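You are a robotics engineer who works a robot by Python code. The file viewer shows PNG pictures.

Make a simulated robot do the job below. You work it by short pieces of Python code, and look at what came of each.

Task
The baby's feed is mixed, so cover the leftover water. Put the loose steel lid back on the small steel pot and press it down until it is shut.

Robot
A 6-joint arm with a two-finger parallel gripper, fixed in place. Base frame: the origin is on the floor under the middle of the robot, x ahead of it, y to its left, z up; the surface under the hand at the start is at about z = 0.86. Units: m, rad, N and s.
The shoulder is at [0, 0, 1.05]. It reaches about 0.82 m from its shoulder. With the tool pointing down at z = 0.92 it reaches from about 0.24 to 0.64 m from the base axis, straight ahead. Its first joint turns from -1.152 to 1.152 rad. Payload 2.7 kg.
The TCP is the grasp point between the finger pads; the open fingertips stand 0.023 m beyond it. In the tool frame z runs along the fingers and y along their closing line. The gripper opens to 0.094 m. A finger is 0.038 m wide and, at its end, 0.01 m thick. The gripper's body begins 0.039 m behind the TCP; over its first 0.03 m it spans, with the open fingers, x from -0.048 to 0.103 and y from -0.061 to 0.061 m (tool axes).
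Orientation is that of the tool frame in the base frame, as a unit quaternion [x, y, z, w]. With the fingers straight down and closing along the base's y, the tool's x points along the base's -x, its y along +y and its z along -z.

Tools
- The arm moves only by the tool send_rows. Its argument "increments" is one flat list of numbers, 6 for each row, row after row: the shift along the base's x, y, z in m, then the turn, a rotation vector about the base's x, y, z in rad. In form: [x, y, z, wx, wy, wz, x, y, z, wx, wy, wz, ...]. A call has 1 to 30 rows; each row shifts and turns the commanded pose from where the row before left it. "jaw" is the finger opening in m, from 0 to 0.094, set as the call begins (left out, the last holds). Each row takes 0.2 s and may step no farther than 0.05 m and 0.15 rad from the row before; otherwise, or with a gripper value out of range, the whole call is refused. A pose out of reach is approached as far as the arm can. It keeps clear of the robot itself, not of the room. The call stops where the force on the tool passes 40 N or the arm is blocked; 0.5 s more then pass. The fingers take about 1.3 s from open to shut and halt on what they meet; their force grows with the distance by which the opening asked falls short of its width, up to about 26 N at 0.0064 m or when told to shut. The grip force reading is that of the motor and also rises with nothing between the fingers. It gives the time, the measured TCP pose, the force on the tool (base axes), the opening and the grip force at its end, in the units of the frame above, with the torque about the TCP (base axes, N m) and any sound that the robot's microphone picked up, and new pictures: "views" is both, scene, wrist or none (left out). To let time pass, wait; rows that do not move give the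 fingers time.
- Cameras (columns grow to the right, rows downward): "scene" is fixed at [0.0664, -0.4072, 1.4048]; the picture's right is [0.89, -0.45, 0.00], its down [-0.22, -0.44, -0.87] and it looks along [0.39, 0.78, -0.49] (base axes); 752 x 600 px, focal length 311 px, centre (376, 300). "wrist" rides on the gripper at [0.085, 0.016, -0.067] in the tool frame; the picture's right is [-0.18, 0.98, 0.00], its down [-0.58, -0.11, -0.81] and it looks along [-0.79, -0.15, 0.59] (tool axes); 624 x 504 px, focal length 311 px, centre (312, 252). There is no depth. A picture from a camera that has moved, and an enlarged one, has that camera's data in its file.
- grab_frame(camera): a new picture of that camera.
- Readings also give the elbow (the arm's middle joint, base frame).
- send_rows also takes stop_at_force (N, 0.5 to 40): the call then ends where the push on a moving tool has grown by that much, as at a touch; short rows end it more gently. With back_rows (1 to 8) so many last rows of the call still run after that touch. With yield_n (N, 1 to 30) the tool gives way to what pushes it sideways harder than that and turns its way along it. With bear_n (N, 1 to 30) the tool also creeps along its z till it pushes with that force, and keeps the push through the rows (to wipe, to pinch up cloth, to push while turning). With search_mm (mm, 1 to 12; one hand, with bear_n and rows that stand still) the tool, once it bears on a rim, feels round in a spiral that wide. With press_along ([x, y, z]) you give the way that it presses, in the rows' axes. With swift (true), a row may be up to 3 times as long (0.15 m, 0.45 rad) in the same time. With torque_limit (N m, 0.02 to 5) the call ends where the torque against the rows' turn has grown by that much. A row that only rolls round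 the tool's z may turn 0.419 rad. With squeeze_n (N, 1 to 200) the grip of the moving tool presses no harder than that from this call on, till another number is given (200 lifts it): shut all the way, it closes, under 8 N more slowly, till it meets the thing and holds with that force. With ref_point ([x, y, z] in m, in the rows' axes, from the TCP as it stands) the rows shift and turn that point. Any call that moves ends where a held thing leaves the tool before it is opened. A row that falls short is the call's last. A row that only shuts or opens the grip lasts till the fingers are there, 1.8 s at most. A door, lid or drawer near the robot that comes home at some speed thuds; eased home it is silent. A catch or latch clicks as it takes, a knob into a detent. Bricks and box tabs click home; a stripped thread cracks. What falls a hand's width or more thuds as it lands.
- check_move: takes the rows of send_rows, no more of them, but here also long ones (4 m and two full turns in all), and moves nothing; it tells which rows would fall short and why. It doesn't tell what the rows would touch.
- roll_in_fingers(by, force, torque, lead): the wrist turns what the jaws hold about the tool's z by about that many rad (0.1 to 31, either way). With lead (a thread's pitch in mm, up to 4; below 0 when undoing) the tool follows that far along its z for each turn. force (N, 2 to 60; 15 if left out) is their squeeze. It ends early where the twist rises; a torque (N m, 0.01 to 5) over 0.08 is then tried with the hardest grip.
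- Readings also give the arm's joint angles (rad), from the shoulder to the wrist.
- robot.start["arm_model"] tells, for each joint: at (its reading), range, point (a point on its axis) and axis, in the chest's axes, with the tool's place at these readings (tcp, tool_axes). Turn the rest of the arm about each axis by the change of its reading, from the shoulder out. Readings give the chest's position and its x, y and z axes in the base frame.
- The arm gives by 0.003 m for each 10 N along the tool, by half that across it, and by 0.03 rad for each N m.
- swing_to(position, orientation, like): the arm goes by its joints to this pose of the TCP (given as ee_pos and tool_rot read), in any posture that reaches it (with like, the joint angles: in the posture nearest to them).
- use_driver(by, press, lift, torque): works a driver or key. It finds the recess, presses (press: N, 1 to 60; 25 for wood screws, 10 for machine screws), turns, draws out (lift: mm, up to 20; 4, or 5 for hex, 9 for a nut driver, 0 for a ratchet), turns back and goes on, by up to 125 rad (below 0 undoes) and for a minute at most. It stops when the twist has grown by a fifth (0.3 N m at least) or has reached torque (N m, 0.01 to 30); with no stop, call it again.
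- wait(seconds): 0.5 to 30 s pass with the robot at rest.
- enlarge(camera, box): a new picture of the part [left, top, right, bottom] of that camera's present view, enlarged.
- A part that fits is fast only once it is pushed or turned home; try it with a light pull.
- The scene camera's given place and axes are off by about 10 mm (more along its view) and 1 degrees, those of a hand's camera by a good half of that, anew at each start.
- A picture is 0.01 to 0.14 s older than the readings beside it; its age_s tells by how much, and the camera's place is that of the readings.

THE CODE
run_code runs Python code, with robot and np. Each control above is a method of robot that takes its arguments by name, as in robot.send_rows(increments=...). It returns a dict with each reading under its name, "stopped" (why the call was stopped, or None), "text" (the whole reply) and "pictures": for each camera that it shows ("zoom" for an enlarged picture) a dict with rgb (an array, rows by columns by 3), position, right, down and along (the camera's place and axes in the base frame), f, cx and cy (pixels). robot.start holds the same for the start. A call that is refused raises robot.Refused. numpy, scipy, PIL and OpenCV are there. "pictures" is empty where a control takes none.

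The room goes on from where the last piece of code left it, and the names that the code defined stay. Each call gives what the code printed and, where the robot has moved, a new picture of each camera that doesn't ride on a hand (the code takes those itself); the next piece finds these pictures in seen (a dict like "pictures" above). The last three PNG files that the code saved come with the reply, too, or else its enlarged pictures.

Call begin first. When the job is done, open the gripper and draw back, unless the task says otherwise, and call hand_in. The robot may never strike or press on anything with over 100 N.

Request:
begin()

```text
The code runs in /workdir/runs/start0.
time: 0.0
ee_pos: [0.2498, 0.316, 1.2023]
tool_rot: [0.0, 1.0, 0.001, 0.0]
wrist_force: [-1.1, 0.0, -0.3]
moment: [0.05, 0.02, 0.03]
finger_gap: 0.0942
gripper_force: 0.0
joint angles: [-1.021, 0.157, 0.0, 1.463, 0.0, 1.52, 1.021]
elbow: [0.0402, 0.0654, 1.3615]
chest position: [-0.0004, -0.0001, 1.0491]
chest axes: [[1.0, 0.0, 0.0], [0.0, 1.0, 0.0], [0.0, 0.0, 1.0]]
at 0 s; pictures: scene
```

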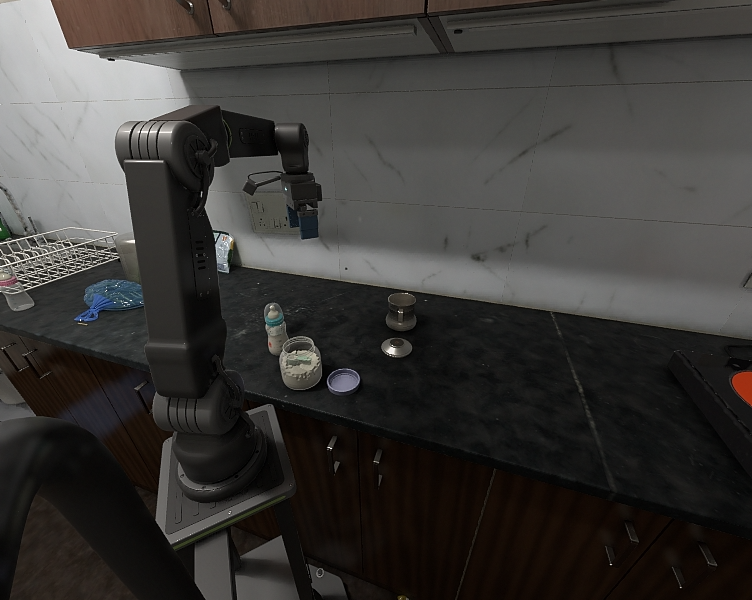

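```python
from PIL import Image
print(robot.start.keys())
print(robot.start['arm_model'])
r=robot.enlarge(camera='scene',box=[350,275,450,375])
z=r['pictures']['zoom']
Image.fromarray(z['rgb']).save('a.png')
print({k:v for k,v in z.items() if k!='rgb'})
r=robot.grab_frame(camera='wrist')
w=r['pictures']['wrist']
Image.fromarray(w['rgb']).save('b.png')
print({k:v for k,v in w.items() if k!='rgb'})
print(r['text'])
print({k:v for k,v in robot.start['pictures']['scene'].items() if k!='rgb'})
```

```text
dict_keys(['stopped', 'text', 'time', 'ee_pos', 'tool_rot', 'wrist_force', 'moment', 'finger_gap', 'gripper_force', 'joint angles', 'elbow', 'chest position', 'chest axes', 'pictures', 'arm_model'])
{'at': [-1.02102, 0.1576, 0.0, 1.46311, 0.00052, 1.51966, 1.02032], 'range': [[-1.11701, 1.11701], [-1.46608, 2.05949], [0.0, 0.0], [0.03491, 2.56563], [-2.86234, 2.86234], [-2.00713, 2.00713], [-3.00197, 3.00197]], 'point': [[0.0, 0.0, -0.117], [0.0, 0.0, 0.0], [0.0079, 0.0129, 0.0948], [0.0408, 0.0666, 0.3116], [0.095, 0.155, 0.3347], [0.25, 0.3149, 0.3238], [0.25, 0.315, 0.2588]], 'axis': [[0.0, 0.0, -1.0], [-0.8526, 0.5225, 0.0], [0.0, 0.0, 0.0], [-0.8526, 0.5225, 0.0], [0.5219, 0.8516, -0.0499], [-0.8526, 0.5226, 0.0006], [0.0001, 0.0013, -1.0]], 'slides': [False, False, False, False, False, False, False], 'tcp': [0.25, 0.3151, 0.1518], 'tool_axes': [[-1.0, -0.0007, -0.0001], [-0.0007, 1.0, 0.0013], [0.0001, 0.0013, -1.0]]}
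{'position': array([ 0.0664, -0.4072,  1.4048]), 'right': array([ 0.8945, -0.4471,  0.    ]), 'down': array([-0.2208, -0.4418, -0.8695]), 'along': array([ 0.3887,  0.7778, -0.4939]), 'f': 1868.4, 'cx': 232.0, 'cy': 150.0, 'age_s': 0.033}
{'position': array([0.1651, 0.3318, 1.2686]), 'right': array([0.1836, 0.983 , 0.0016]), 'down': array([ 0.5819, -0.1099,  0.8058]), 'along': array([ 0.7923, -0.147 , -0.5922]), 'f': 311.3, 'cx': 312.0, 'cy': 252.0, 'age_s': 0.025}
taken
{'position': array([ 0.0664, -0.4072,  1.4048]), 'right': array([ 0.8945, -0.4471,  0.    ]), 'down': array([-0.2208, -0.4418, -0.8695]), 'along': array([ 0.3887,  0.7778, -0.4939]), 'f': 311.4, 'cx': 376.0, 'cy': 300.0, 'age_s': 0.033}
at 0 s; pictures: a.png, b.png
```

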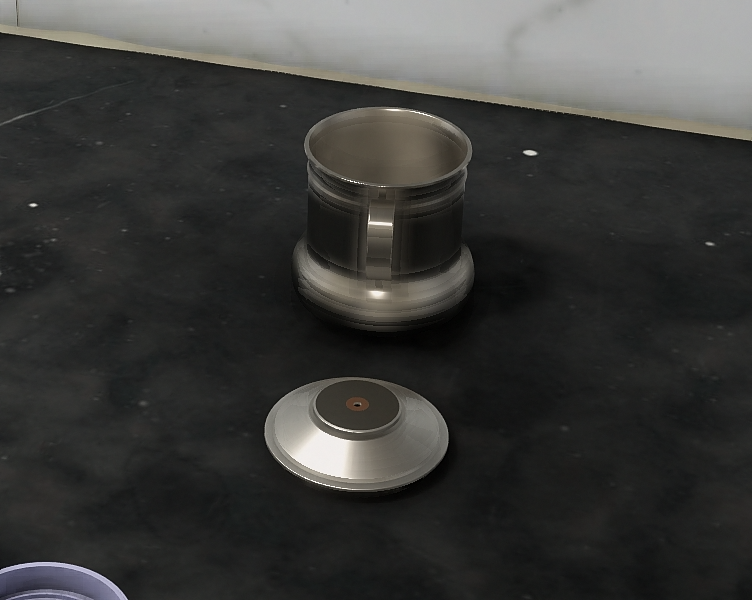

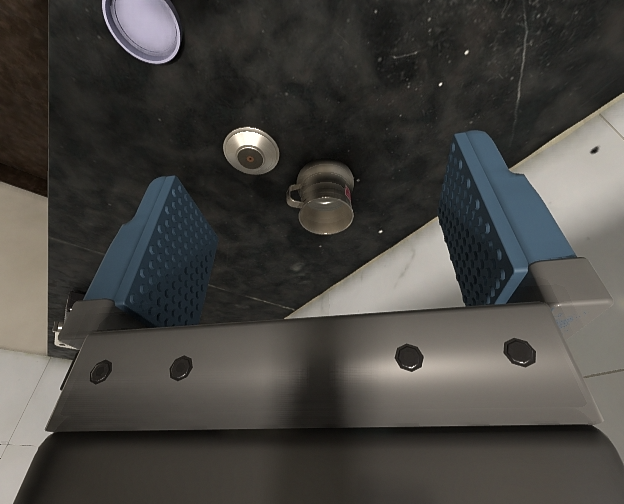

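```python
def zoom(cam,box,fn=None):
    r=robot.enlarge(camera=cam,box=box)
    z=r['pictures']['zoom']
    if fn: Image.fromarray(z['rgb']).save(fn)
    return z
def ray(c,u,v):
    d=np.array(c['along'])+np.array(c['right'])*(u-c['cx'])/c['f']+np.array(c['down'])*(v-c['cy'])/c['f']
    return np.array(c['position']),d/np.linalg.norm(d)
def atz(c,u,v,z):
    p,d=ray(c,u,v); return p+d*(z-p[2])/d[2]
def proj(c,P):
    P=np.asarray(P)-np.array(c['position'])
    zz=P@np.array(c['along'])
    return np.stack([c['cx']+c['f']*(P@np.array(c['right']))/zz,c['cy']+c['f']*(P@np.array(c['down']))/zz],-1)
def tri(rays):
    A=np.zeros((3,3));b=np.zeros(3)
    for p,d in rays:
        M=np.eye(3)-np.outer(d,d);A+=M;b+=M@p
    x=np.linalg.solve(A,b)
    return x,[np.linalg.norm((np.eye(3)-np.outer(d,d))@(x-p)) for p,d in rays]
zs0=z
zw0=zoom('wrist',[210,110,370,250],'a.png')
print({k:v for k,v in zw0.items() if k!='rgb'}, zw0['rgb'].shape)
zs1=zoom('scene',[371,325,423,367],'b.png')
zs2=zoom('scene',[372,287,432,335],'c.png')
```

```text
{'position': array([0.1651, 0.3318, 1.2686]), 'right': array([0.1836, 0.983 , 0.0016]), 'down': array([ 0.5819, -0.1099,  0.8058]), 'along': array([ 0.7923, -0.147 , -0.5922]), 'f': 1120.6, 'cx': 391.2, 'cy': 511.2, 'age_s': 0.025} (504, 624, 3)
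at 0 s; pictures: a.png, b.png, c.png
```

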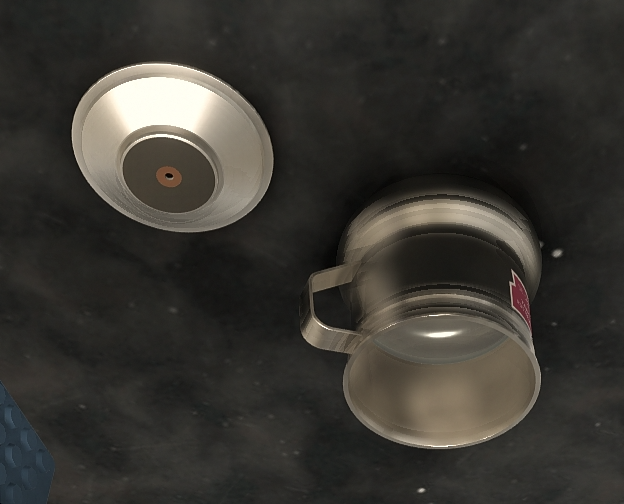

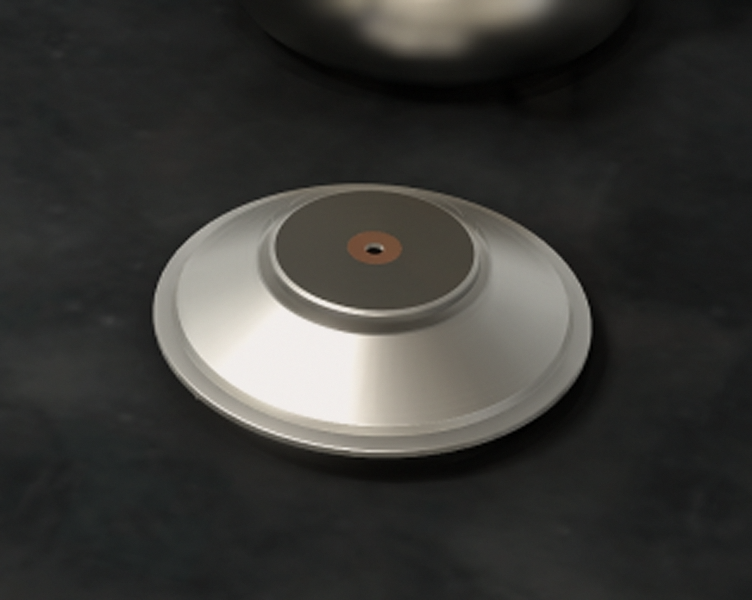

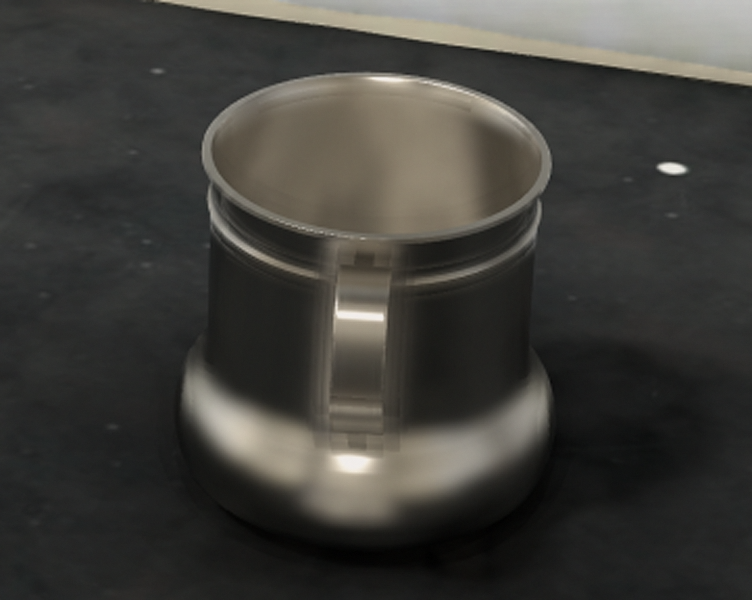

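```python
L,e=tri([ray(zw0,169,176),ray(zs1,374,249)]);print(L,e)
P,e=tri([ray(zw0,442,381),ray(zs2,377,157)]);print(P,e)
for u,v in [(153,315),(592,325),(372,457)]: print(atz(zs1,u,v,0.868))
for u,v in [(202,155),(552,165)]: print(atz(zs2,u,v,P[2]))
for u,v in [(276,245),(476,250)]: print(atz(zs1,u,v,L[2]))
```

```text
[0.43233445 0.18779332 0.87763252] [np.float64(0.004647329939198135), np.float64(0.0046473299391979915)]
[0.50536456 0.28960982 0.94463579] [np.float64(0.004123554073852615), np.float64(0.004123554073852658)]
[0.38475641 0.1966015  0.868     ]
[0.45888737 0.15610867 0.868     ]
[0.40163055 0.14125231 0.868     ]
[0.4626209  0.30451997 0.94463579]
[0.53515678 0.26283393 0.94463579]
[0.41035171 0.19436885 0.87763252]
[0.44419881 0.17568284 0.87763252]
at 0 s; pictures: none, as the robot has not moved
```

```python
S=robot.start['pictures']['scene']
for n,(u,v),zz in [('jar',(301,377),.86),('bottle',(278,351),.86),('purple',(344,382),.87),('wall',(400,290),.86),('wall2',(550,312),.86),('wall3',(250,268),.86),('edge',(360,424),.86),('edge',(500,462),.86)]:
    print(n,atz(S,u,v,zz))
zoom('scene',[240,285,380,405],'a.png');
```

```text
jar [0.15759508 0.18934964 0.86      ]
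bottle [0.12721728 0.31726886 0.86      ]
purple [0.24295232 0.11616523 0.87      ]
wall [0.6097422 0.4784685 0.86     ]
wall2 [0.97542993 0.12060083 0.86      ]
wall3 [0.13299816 0.94501759 0.86      ]
edge [ 0.23164013 -0.00200794  0.86      ]
edge [ 0.42913766 -0.1942145   0.86      ]
at 0 s; pictures: a.png
```

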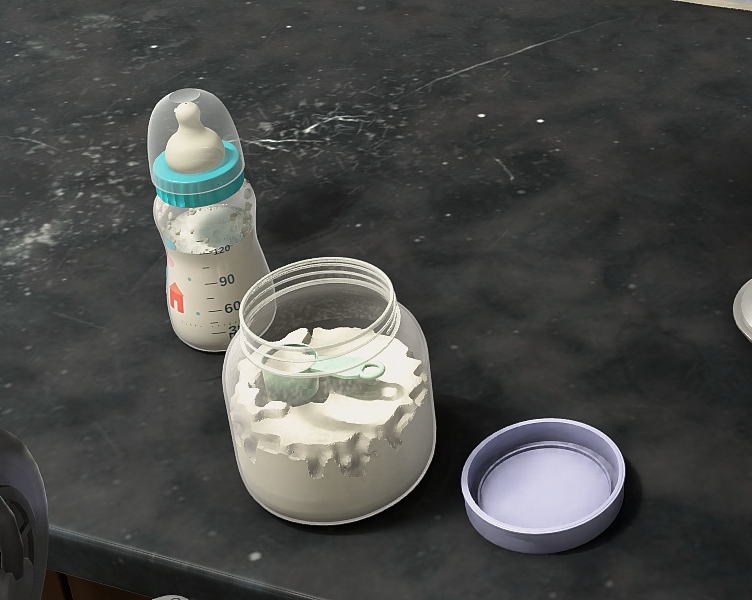

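```python
from scipy.spatial.transform import Rotation as Rot
st={'p':np.array(robot.start['ee_pos']),'R':Rot.from_quat(robot.start['tool_rot'])}
R0=Rot.from_quat([0,1,0,0])
def brief(r):
    print({k:r.get(k) for k in ['stopped','time','ee_pos','tool_rot','wrist_force','moment','finger_gap','gripper_force']})
    extra=[l for l in r['text'].split('\n') if not any(l.startswith(k) for k in ['time','ee_pos','tool_rot','wrist_force','moment','finger_gap','gripper_force','elbow','chest'])]
    print(extra)
cmd={'p':np.array([0.25,0.316,1.202]),'R':R0}
def rows_to(p,R,step=0.03,rstep=0.1):
    dp=np.array(p)-cmd['p']; dr=(R*cmd['R'].inv()).as_rotvec()
    n=int(max(1,np.ceil(np.linalg.norm(dp)/step),np.ceil(np.linalg.norm(dr)/rstep)))
    return list(np.tile(np.r_[dp,dr]/n,n))
def sync(r):
    cmd['p']=np.array(r['ee_pos']);cmd['R']=Rot.from_quat(r['tool_rot'])
def go(p,R=None,step=0.03,rstep=0.1,quiet=False,**kw):
    global last
    if R is None: R=cmd['R']
    r=robot.send_rows(increments=[float(x) for x in rows_to(p,R,step,rstep)],**kw)
    if r['stopped']: sync(r)
    else: cmd['p']=np.array(p,float);cmd['R']=R
    if not quiet: brief(r)
    last=r
    return r
def Ryaw(a,pitch=0): return Rot.from_euler('z',a)*Rot.from_euler('y',pitch)*R0
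def grab(cam='wrist',fn=None):
    c=robot.grab_frame(camera=cam)['pictures'][cam]
    if fn: Image.fromarray(c['rgb']).save(fn)
    return c
print(robot.check_move(increments=[float(x) for x in rows_to([0.38,0.19,1.0],R0)])['text'])
r=go([0.38,0.19,1.10],R0)
r=go([0.38,0.19,1.0],R0)
w1=grab('wrist','a.png')
print(proj(w1,[L,P]))
```

```text
every row is in reach
{'stopped': None, 'time': 1.9, 'ee_pos': [0.3808, 0.1902, 1.0997], 'tool_rot': [0.0, 1.0, 0.001, -0.001], 'wrist_force': [0.8, -0.3, -0.7], 'moment': [-0.02, 0.01, -0.02], 'finger_gap': 0.0942, 'gripper_force': 0.0}
['joint angles: [-0.576, 0.265, 0.0, 1.646, 0.002, 1.23, 0.574]', "joints allow a turn about the tool's z of: [2.443, -3.491]"]
{'stopped': None, 'time': 3.3, 'ee_pos': [0.3797, 0.1897, 0.999], 'tool_rot': [0.0, 1.0, 0.001, 0.0], 'wrist_force': [0.4, 0.1, -0.2], 'moment': [0.0, 0.0, -0.01], 'finger_gap': 0.0942, 'gripper_force': 0.0}
['joint angles: [-0.576, 0.384, 0.0, 1.812, 0.002, 0.946, 0.574]', "joints allow a turn about the tool's z of: [2.443, -3.491]"]
[[322.67315465 152.37210318]
 [477.3586332  270.12631022]]
at 3 s; pictures: scene, a.png
```

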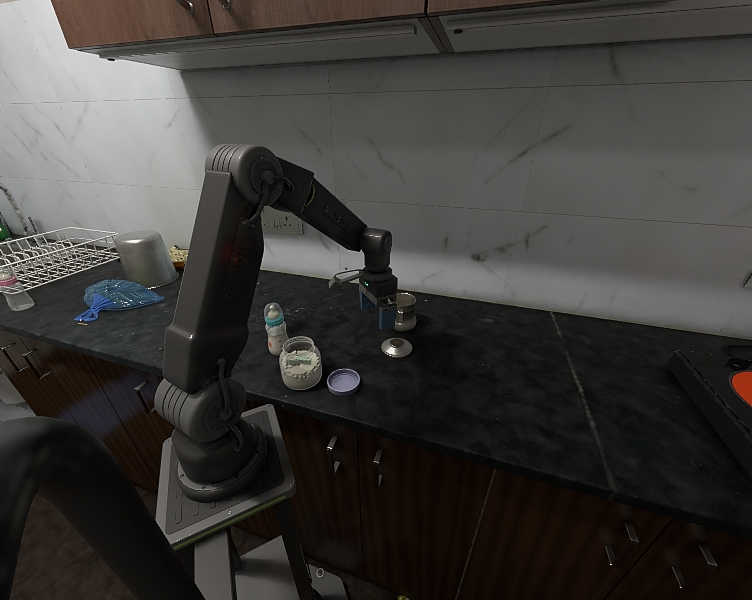

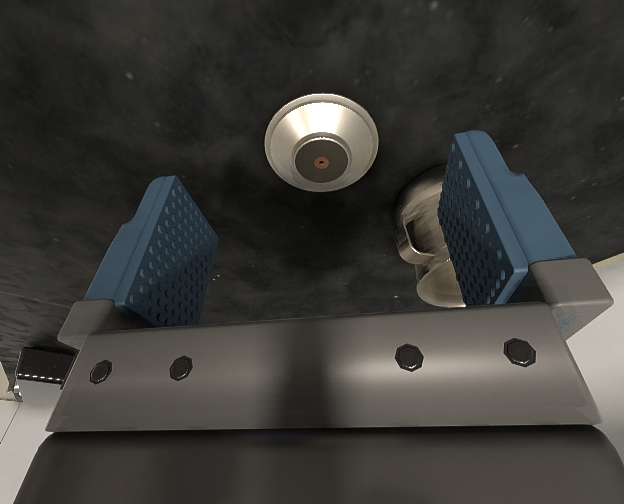

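```python
views=[]
def pose_of(r): return np.array(r['ee_pos']),Rot.from_quat(r['tool_rot'])
def zoom_at(Pw,half,fn=None,cam='wrist'):
    c=grab(cam); u,v=proj(c,Pw)
    h,wd=c['rgb'].shape[:2]
    hv=half*h/wd
    box=[int(max(0,u-half)),int(max(0,v-hv)),int(min(wd,u+half)),int(min(h,v+hv))]
    return c,zoom(cam,box,fn)
def shot(fn=None,pts=None,half=80):
    c,z=zoom_at(L if pts is None else pts,half,fn)
    views.append(dict(full=c,z=z,pose=pose_of(last)))
    return c,z
L=np.array([0.432,0.188,0.883])
shot('a.png')
go([0.39,0.13,1.0],Ryaw(0.8)); shot('b.png')
go([0.37,0.125,0.93],Ryaw(0.8)); shot('c.png',half=90)
```

```text
{'stopped': None, 'time': 5.4, 'ee_pos': [0.3905, 0.1288, 1.0003], 'tool_rot': [-0.391, 0.921, 0.002, -0.002], 'wrist_force': [0.1, 0.2, 0.3], 'moment': [0.02, 0.0, -0.01], 'finger_gap': 0.0942, 'gripper_force': 0.0}
['joint angles: [-0.436, 0.349, 0.0, 1.864, 0.005, 0.932, -0.37]', "joints allow a turn about the tool's z of: [3.316, -2.618]"]
{'stopped': None, 'time': 6.6, 'ee_pos': [0.3705, 0.1252, 0.9287], 'tool_rot': [-0.391, 0.921, 0.002, -0.002], 'wrist_force': [-0.6, -1.2, 1.1], 'moment': [0.0, 0.02, 0.04], 'finger_gap': 0.0942, 'gripper_force': 0.0}
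['joint angles: [-0.449, 0.436, 0.0, 2.005, 0.007, 0.703, -0.356]', "joints allow a turn about the tool's z of: [3.316, -2.618]"]
at 7 s; pictures: scene, a.png, b.png, c.png
```

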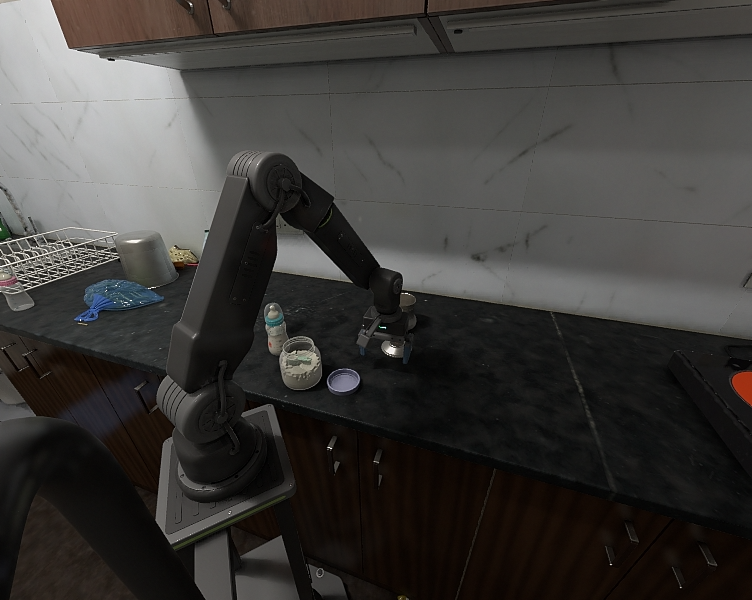

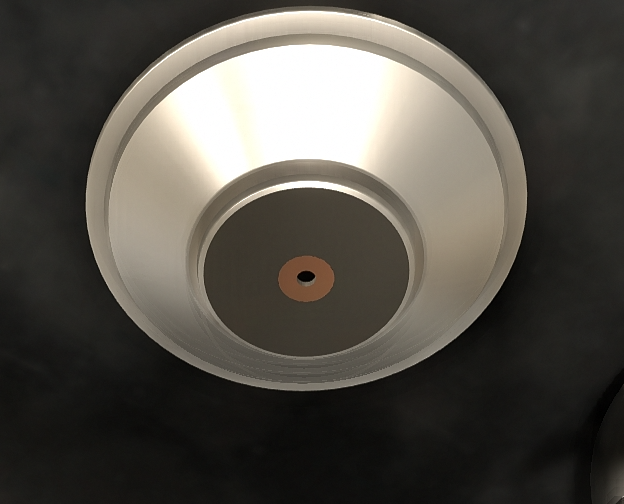

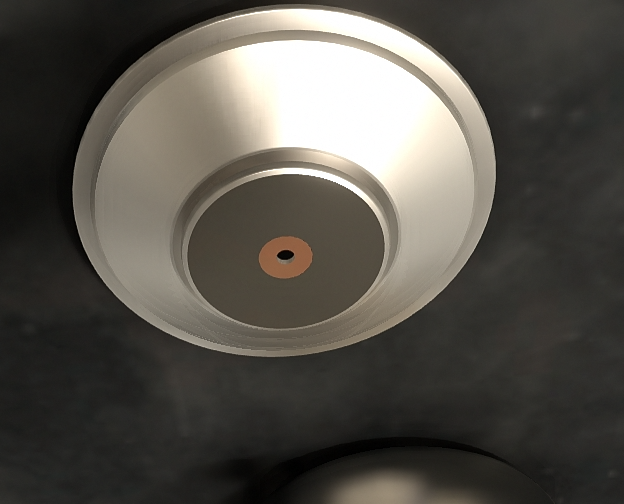

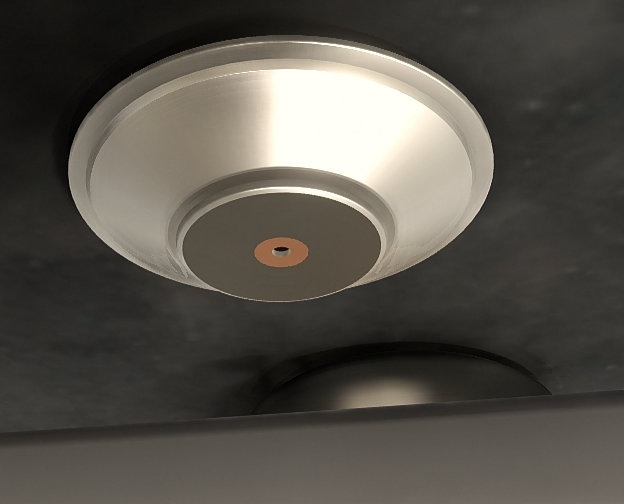

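```python
import cv2
def copper(c):
    im=c['rgb'].astype(float)
    m=((im[...,0]>1.25*im[...,1])&(im[...,0]>1.6*im[...,2])&(im[...,0]>70)).astype(np.uint8)
    cs,_=cv2.findContours(m,cv2.RETR_EXTERNAL,cv2.CHAIN_APPROX_NONE)
    k=max(cs,key=cv2.contourArea)
    e=cv2.fitEllipse(k); return e
rs=[]
for v in views:
    e=copper(v['z']);print(e); v['cu']=np.array(e[0])+0.5; rs.append(ray(v['z'],*v['cu']))
print(tri(rs)); print(tri(rs+[ray(zw0,169,176)]))
Rv=Ryaw(0.8,-0.55)
print(robot.check_move(increments=[float(x) for x in rows_to([0.36,0.115,0.92],Rv)])['text'])
```

```text
((305.89385986328125, 278.1242980957031), (46.067665100097656, 55.974395751953125), 85.47148132324219)
((285.135498046875, 256.8602600097656), (42.37164306640625, 54.28019714355469), 84.13870239257812)
((281.0293273925781, 251.88145446777344), (29.95781707763672, 54.7327766418457), 88.63726043701172)
(array([0.43834048, 0.18568873, 0.88046061]), [np.float64(0.0006513681447040555), np.float64(0.0009448092939377008), np.float64(0.000515018559672241)])
(array([0.43867638, 0.18631469, 0.87926532]), [np.float64(0.0012365519796153869), np.float64(0.0006004205318072033), np.float64(0.001020060883322529), np.float64(0.001683146364824155)])
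every row is in reach
at 7 s; pictures: scene
```

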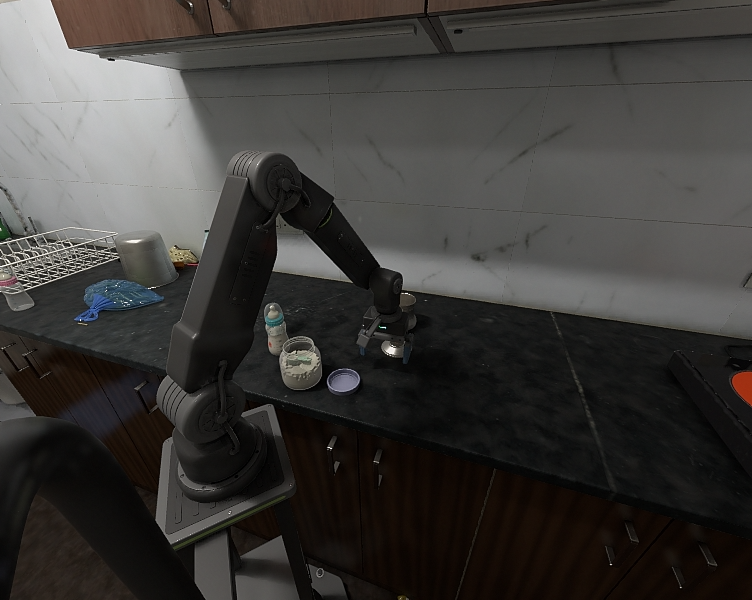

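```python
L=np.array([0.438,0.186,0.88])
Rv=Ryaw(1.3,-0.55)
print(robot.check_move(increments=[float(x) for x in rows_to([0.416,0.105,0.95],Rv)])['text'])
go([0.416,0.105,0.95],Rv)
go([0.416,0.105,0.912],Rv,step=0.015,stop_at_force=6)
c,z=shot('b.png',half=90)
Image.fromarray(c['rgb']).save('a.png')
print(c['position'])
```

```text
every row is in reach
{'stopped': None, 'time': 9.0, 'ee_pos': [0.4177, 0.1023, 0.9494], 'tool_rot': [-0.584, 0.765, 0.166, 0.217], 'wrist_force': [0.2, -0.4, 0.1], 'moment': [-0.01, 0.01, 0.02], 'finger_gap': 0.0942, 'gripper_force': 0.1}
['joint angles: [-0.127, 0.459, 0.0, 1.883, 0.801, 0.74, -1.765]', "joints allow a turn about the tool's z of: [4.712, -1.222]"]
{'stopped': None, 'time': 10.9, 'ee_pos': [0.4174, 0.1041, 0.9112], 'tool_rot': [-0.583, 0.765, 0.166, 0.216], 'wrist_force': [0.2, -0.2, -0.3], 'moment': [0.02, 0.01, 0.0], 'finger_gap': 0.0942, 'gripper_force': 0.1}
['joint angles: [-0.122, 0.55, 0.0, 1.885, 0.88, 0.681, -1.873]', "joints allow a turn about the tool's z of: [4.887, -1.047]"]
[0.3717 0.0052 0.9247]
at 11 s; pictures: scene, b.png, a.png
```

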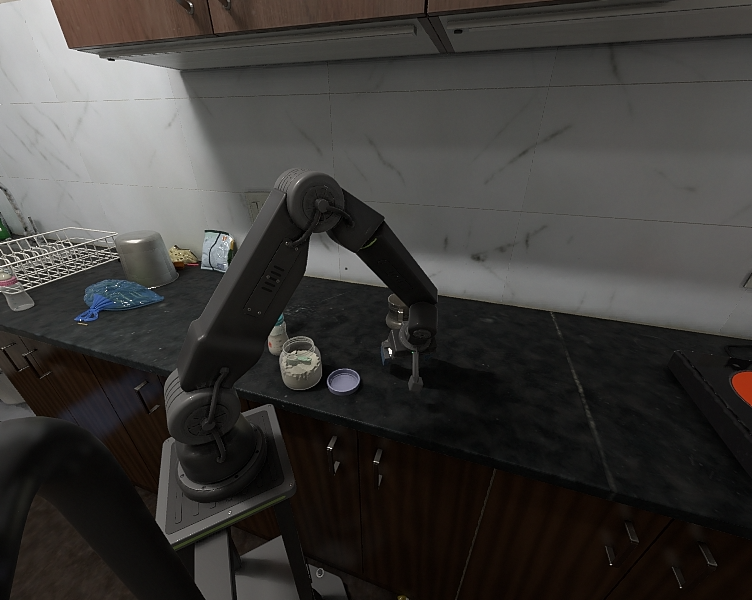

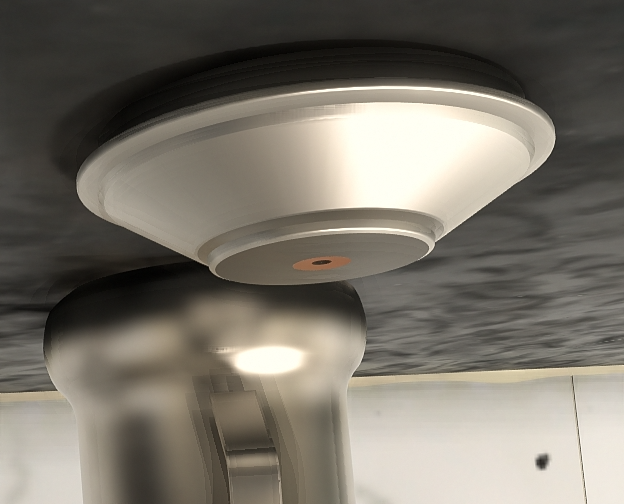

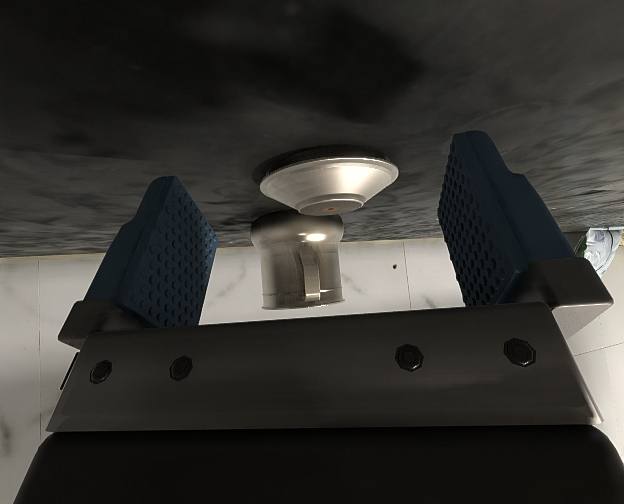

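```python
def bright(c,fn,g=0.5,rot=True,s=2):
    im=(255*(c['rgb']/255.)**g).astype(np.uint8)
    I=Image.fromarray(im)
    I=I.resize((int(I.width*s),int(I.height*s)),Image.LANCZOS)
    if rot: I=I.rotate(180)
    I.save(fn)
bright(views[-1]['z'],'a.png',rot=False)
zp_side=zoom('wrist',[235,205,365,320]); pose_side=pose_of(last)
bright(zp_side,'b.png',g=0.8,rot=False)
```

```text
at 11 s; pictures: a.png, b.png
```

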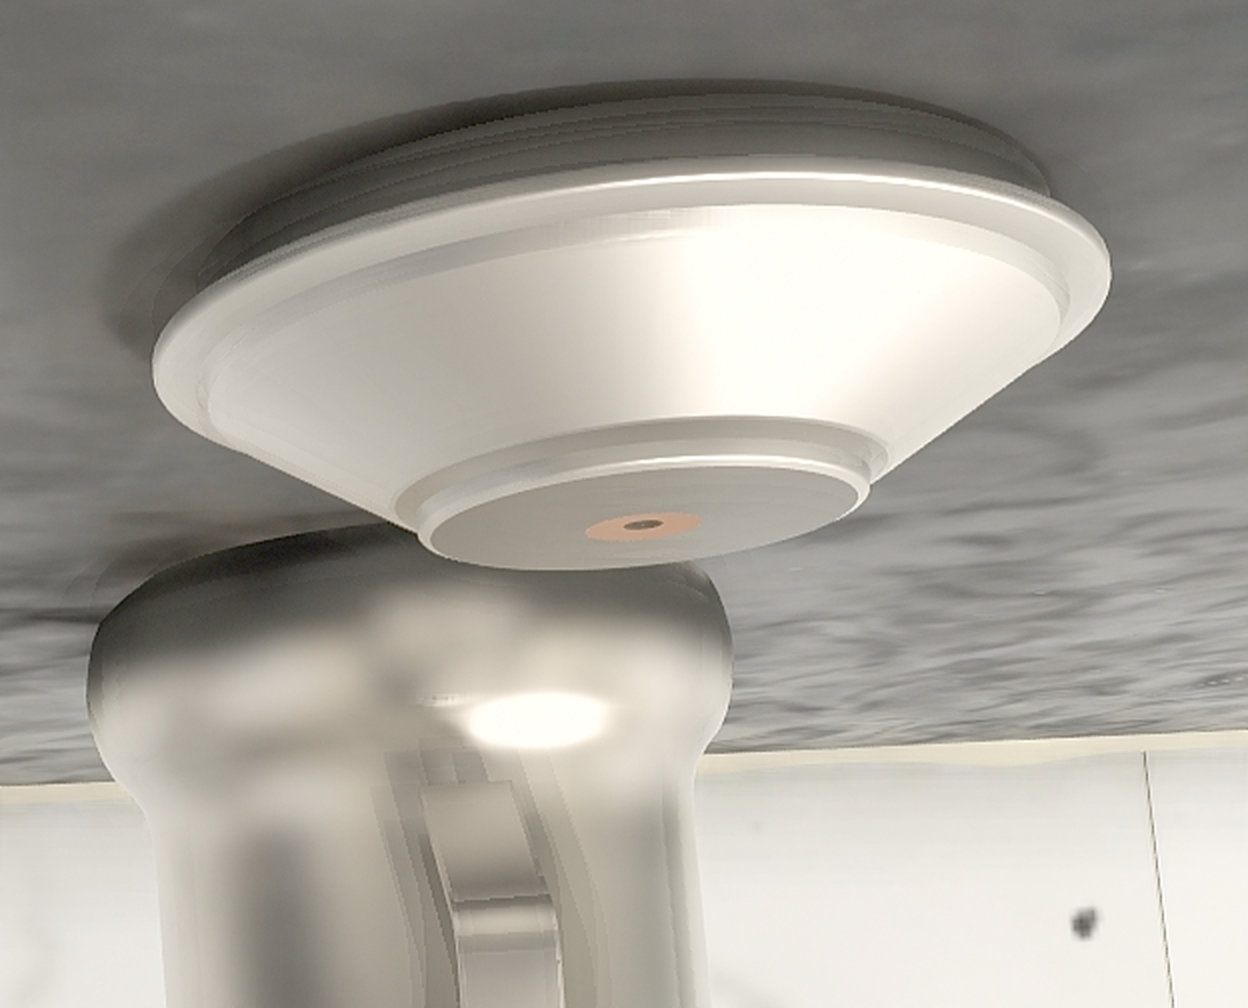

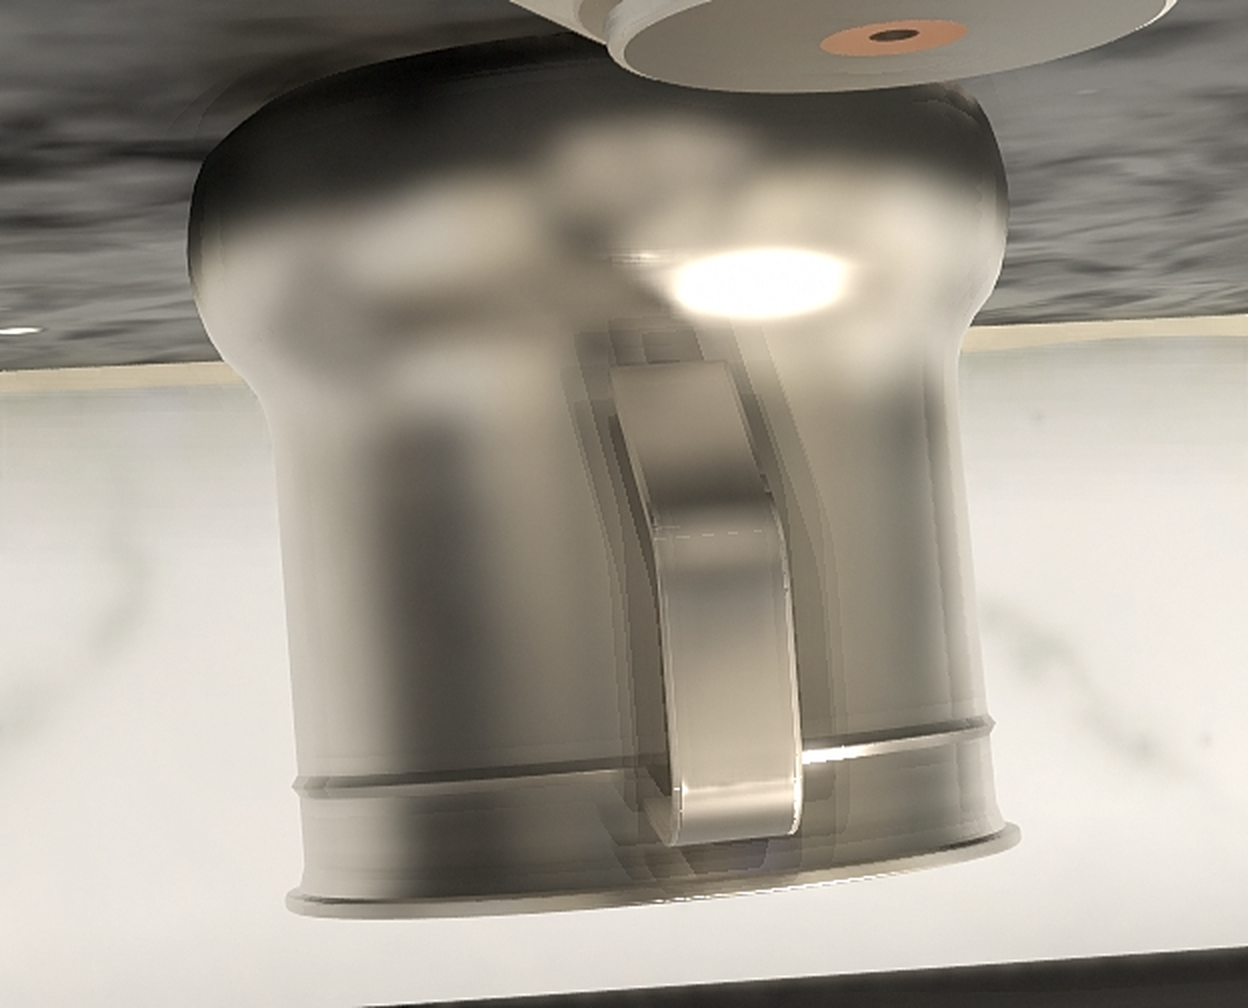

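```python
go([0.416,0.105,1.0],Rv,quiet=True)
go([0.45,0.13,1.01],Ryaw(2.0),quiet=True); shot(half=80)
potviews=[]
Pc=np.array([0.51,0.287,0.945])
def pshot(fn=None,half=95):
    c,z=zoom_at(Pc,half,fn)
    potviews.append(dict(full=c,z=z,pose=pose_of(last)))
go([0.512,0.25,1.06],Ryaw(2.0),quiet=True); pshot('a.png')
go([0.485,0.265,1.06],Ryaw(0.8),quiet=True); pshot('b.png')
go([0.485,0.31,1.06],Ryaw(-0.6),quiet=True); pshot('c.png')
go([0.42,0.22,1.02],Ryaw(-0.9)); shot(half=80);
```

```text
{'stopped': None, 'time': 22.9, 'ee_pos': [0.4211, 0.219, 1.0202], 'tool_rot': [0.435, 0.9, 0.004, 0.001], 'wrist_force': [0.3, -0.5, 0.2], 'moment': [0.02, -0.01, 0.02], 'finger_gap': 0.0942, 'gripper_force': 0.1}
['joint angles: [-0.583, 0.487, 0.0, 1.578, 0.0, 1.066, 1.484]', "joints allow a turn about the tool's z of: [1.396, -4.363]"]
at 23 s; pictures: scene, a.png, b.png, c.png
```

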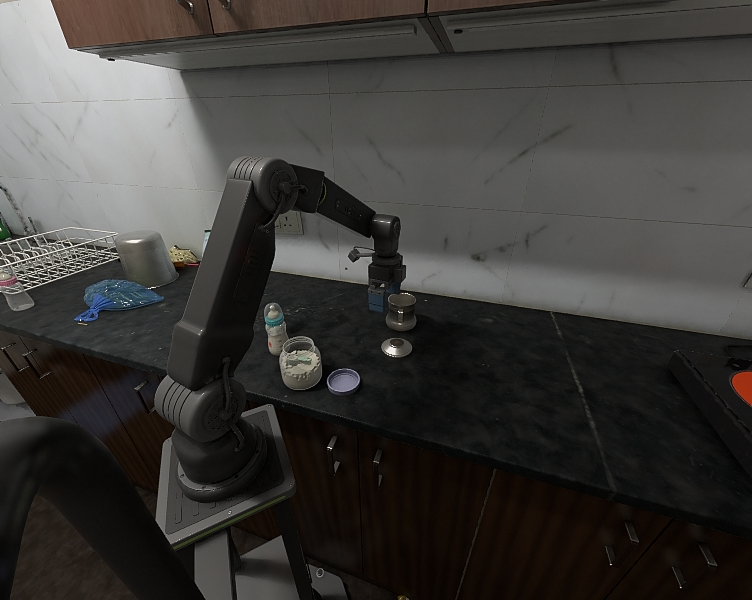

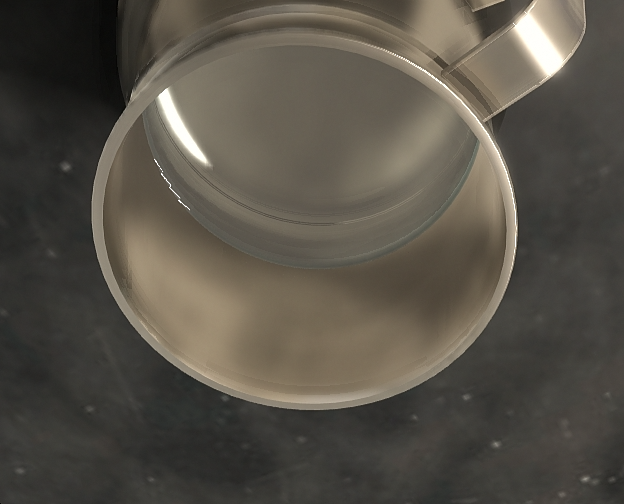

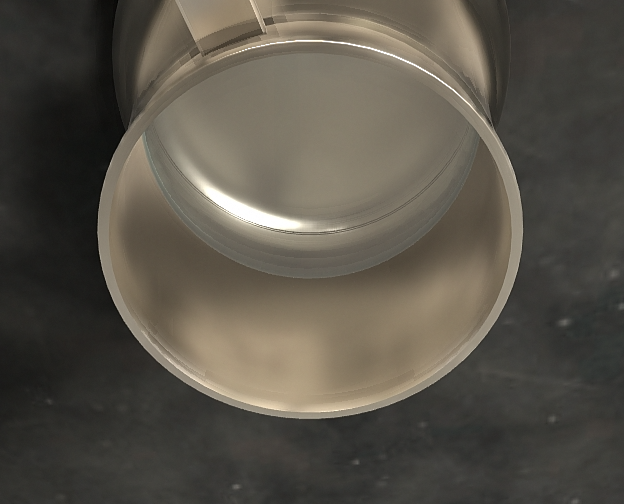

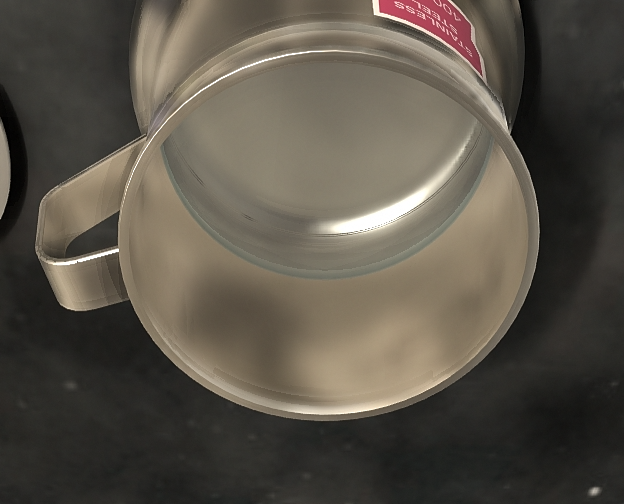

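```python
from scipy.optimize import least_squares
from scipy.ndimage import map_coordinates, gaussian_filter
def corr(c,x):
    M=np.c_[c['right'],c['down'],c['along']]
    U,_,Vt=np.linalg.svd(M);M=U@Vt
    M2=M@Rot.from_rotvec(x[:3]).as_matrix()
    d=dict(c);d['right'],d['down'],d['along']=M2.T;d['position']=np.array(c['position'])+M@x[3:6]
    return d
def circ(C,r,n=180,th=None):
    t=np.linspace(0,2*np.pi,n,endpoint=False) if th is None else th
    return np.array(C)+r*np.c_[np.cos(t),np.sin(t),0*t]
def edges(c,uv,win=12,outer_dark=True,minstep=6):
    g=gaussian_filter(c['rgb'].astype(float).mean(-1),0.8)
    g=np.sqrt(g)*10
    ctr=uv.mean(0);out=[]
    T=np.roll(uv,-1,0)-np.roll(uv,1,0);N=np.c_[T[:,1],-T[:,0]];N/=np.linalg.norm(N,axis=1)[:,None]
    N*=np.sign(((uv-ctr)*N).sum(1))[:,None]
    s=np.arange(-win,win+.01,0.25)
    for p,n in zip(uv,N):
        q=p+s[:,None]*n
        if q.min()<2 or q[:,0].max()>g.shape[1]-3 or q[:,1].max()>g.shape[0]-3: out.append([np.nan]*2);continue
        v=map_coordinates(g,[q[:,1]-.5,q[:,0]-.5],order=1)
        d=-(v[4:]-v[:-4]); i=np.argmax(d)
        out.append(q[i+2] if d[i]>minstep else [np.nan]*2)
    return np.array(out)
for v in views:
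    e=copper(v['z']); v['cu']=np.array(e[0])+0.5
def res0(x):
    return np.concatenate([(proj(corr(v['z'],x),x[6:9])-v['cu'])/v['z']['f']*1000 for v in views]+[x[:3]/0.01*0.5,x[3:6]/0.005*0.5])
s=least_squares(res0,np.r_[np.zeros(6),L]);print(s.x.round(4),res0(s.x).round(2))
X=s.x[:6];L=s.x[6:9]
# rough pot from hand-picked outline points
man=[[(92,215),(517,225),(315,409),(150,363),(470,343),(120,120)],[(98,230),(523,232),(312,419),(165,366),(460,364),(500,145)],[(119,245),(540,235),(325,420),(185,373),(480,362),(515,147)]]
def rres(c,uv,C,r):
    Q=np.array([atz(c,u,v,C[2]) for u,v in uv]); return np.linalg.norm(Q[:,:2]-C[:2],axis=1)-r
s=least_squares(lambda y:np.concatenate([rres(corr(v['z'],X),m,y[:3],y[3]) for v,m in zip(potviews,man)])*1000,[.51,.287,.945,.0415]);print(s.x,s.fun.round(2))
Pc=s.x[:3];rp=s.x[3]
ims=[]
for v in views:
    c=corr(v['z'],X);uv=proj(c,circ(L-[0,0,0.017],0.0415));im=v['z']['rgb'].copy()
    for p in uv: cv2.circle(im,(int(p[0]),int(p[1])),1,(255,0,0),-1)
    ims.append(im)
Image.fromarray(np.vstack([np.hstack(ims[:3]),np.hstack(ims[3:6])])).save('a.png')
```

```text
[-0.0087  0.0104 -0.0195 -0.0029 -0.001  -0.0015  0.4373  0.1839  0.8826] [-1.64 -1.66  0.41  0.77  0.83  0.09 -0.61  0.11 -0.04  0.17  1.08  0.52
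 -0.44  0.52 -0.97 -0.29 -0.1  -0.15]
[0.51319767 0.28635645 0.94676766 0.04211727] [ 0.47 -0.76  0.38  4.58 -0.72  0.12  0.74 -0.22 -1.02 -0.68 -0.97  0.25
  1.05 -0.85 -0.91  0.45 -1.37 -0.53]
at 23 s; pictures: a.png
```

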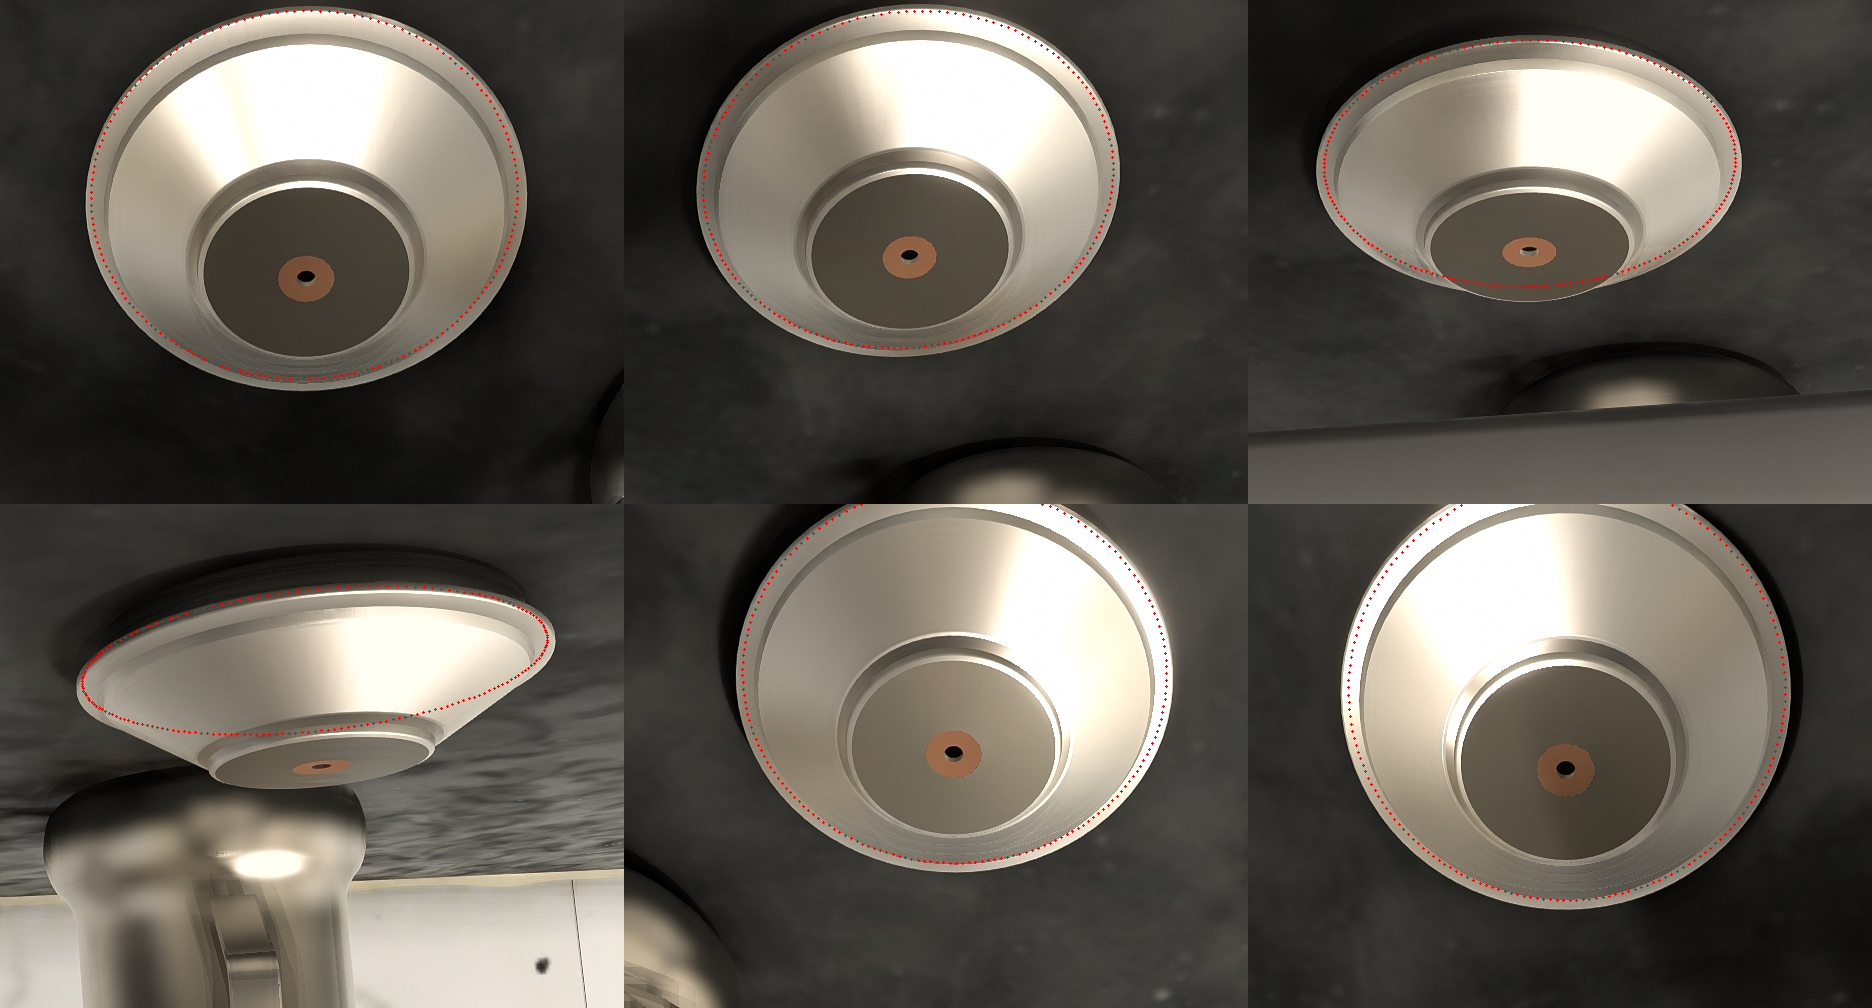

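```python
th=np.linspace(0,2*np.pi,120,endpoint=False)
Lr=L-[0,0,0.0165];rl=0.0428
def facing(c,C,th):
    d=np.array(c['position'])[:2]-C[:2];d/=np.linalg.norm(d)
    return np.c_[np.cos(th),np.sin(th)]@d
for i,v in enumerate(views):
    c=corr(v['z'],X);uv=proj(c,circ(Lr,rl,th=th));E=edges(v['z'],uv,win=8)
    f=facing(c,Lr,th)
    if i==2: E[f<-0.7]=np.nan
    if i==3: E[f<-0.2]=np.nan
    v['E']=E[~np.isnan(E[:,0])]
Pc=np.array([0.513,0.286,0.947]);rp=0.0417
for v in potviews:
    c=corr(v['z'],X);uv=proj(c,circ(Pc,rp,th=th));E=edges(v['z'],uv,win=12,minstep=4)
    f=facing(c,Pc,th);E[f>0.45]=np.nan
    v['E']=E[~np.isnan(E[:,0])]
def cres(c,E,C,r):
    uv=proj(c,circ(C,r,n=720))
    d=np.linalg.norm(E[:,None]-uv[None],axis=2);i=d.argmin(1)
    T=np.roll(uv,-1,0)[i]-np.roll(uv,1,0)[i];N=np.c_[T[:,1],-T[:,0]];N/=np.linalg.norm(N,axis=1)[:,None]
    return ((E-uv[i])*N).sum(1)/c['f']*1000
side_pts=np.array([(286,903),(1021,835),(660,904),(450,918),(900,872)])/2
def res1(x):
    X=x[:6];Lt=x[6:9];Lr=np.r_[x[6:8],x[9]];rl=x[10];Pc=x[11:14];rp=x[14];out=[]
    k=15
    for v in views+potviews:
        dx=np.r_[x[k:k+3]*1e-3,0,0,0];out.append(x[k:k+3]/0.8);k+=3
        c=corr(v['z'],X+dx)
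        if 'cu' in v:
            out.append((proj(c,Lt)-v['cu'])/c['f']*1000/0.4); out.append(cres(c,v['E'],Lr,rl)/2.5)
        else: out.append(cres(c,v['E'],Pc,rp)/2.5)
    out+= [X[:3]/0.01,X[3:]/0.005]
    return np.concatenate(out)
x0=np.r_[X,L,Lr[2],rl,Pc,rp,np.zeros(3*(len(views)+len(potviews)))]
s=least_squares(res1,x0,loss='soft_l1',x_scale=np.r_[np.ones(15)*1e-3,np.ones(len(x0)-15)])
x=s.x;print(x[:15].round(4),x[15:].reshape(-1,3).round(1),np.sqrt((s.fun**2).mean()))
print(np.sqrt(np.diag(np.linalg.inv(s.jac.T@s.jac)))[:15].round(4))
X=x[:6];L=x[6:9];Lr=np.r_[x[6:8],x[9]];rl=x[10];Pc=x[11:14];rp=x[14]
ims=[]
for c0 in [v['z'] for v in potviews]+[zp_side,zw0,views[3]['z']]:
    c=corr(c0,X);im=c0['rgb'].copy()
    for p in np.r_[proj(c,circ(Pc,rp,90)),proj(c,circ(Lr,rl,90))]: cv2.circle(im,(int(p[0]),int(p[1])),1,(255,0,0),-1)
    ims.append(im)
Image.fromarray(np.vstack([np.hstack(ims[:3]),np.hstack(ims[3:6])])).save('a.png')
```

```text
[ 1.000e-04  5.400e-03 -1.710e-02 -1.600e-03  1.700e-03 -8.000e-04
  4.372e-01  1.839e-01  8.836e-01  8.678e-01  4.270e-02  5.127e-01
  2.862e-01  9.471e-01  4.220e-02] [[ 2.2 -3.1 -0.2]
 [-0.3  0.1  0. ]
 [-0.3  0.6 -0.1]
 [ 0.1 -1.  -0.5]
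 [-0.3 -0.6 -0.1]
 [ 0.1 -1.2 -0.3]
 [ 3.3  2.8  0.4]
 [-0.3  1.   0.3]
 [-0.9  1.1  0.4]] 0.57784133004937
[0.0018 0.0044 0.0027 0.0008 0.0008 0.0007 0.0002 0.0002 0.0006 0.0006
 0.0001 0.0004 0.0003 0.0009 0.0002]
at 23 s; pictures: a.png
```

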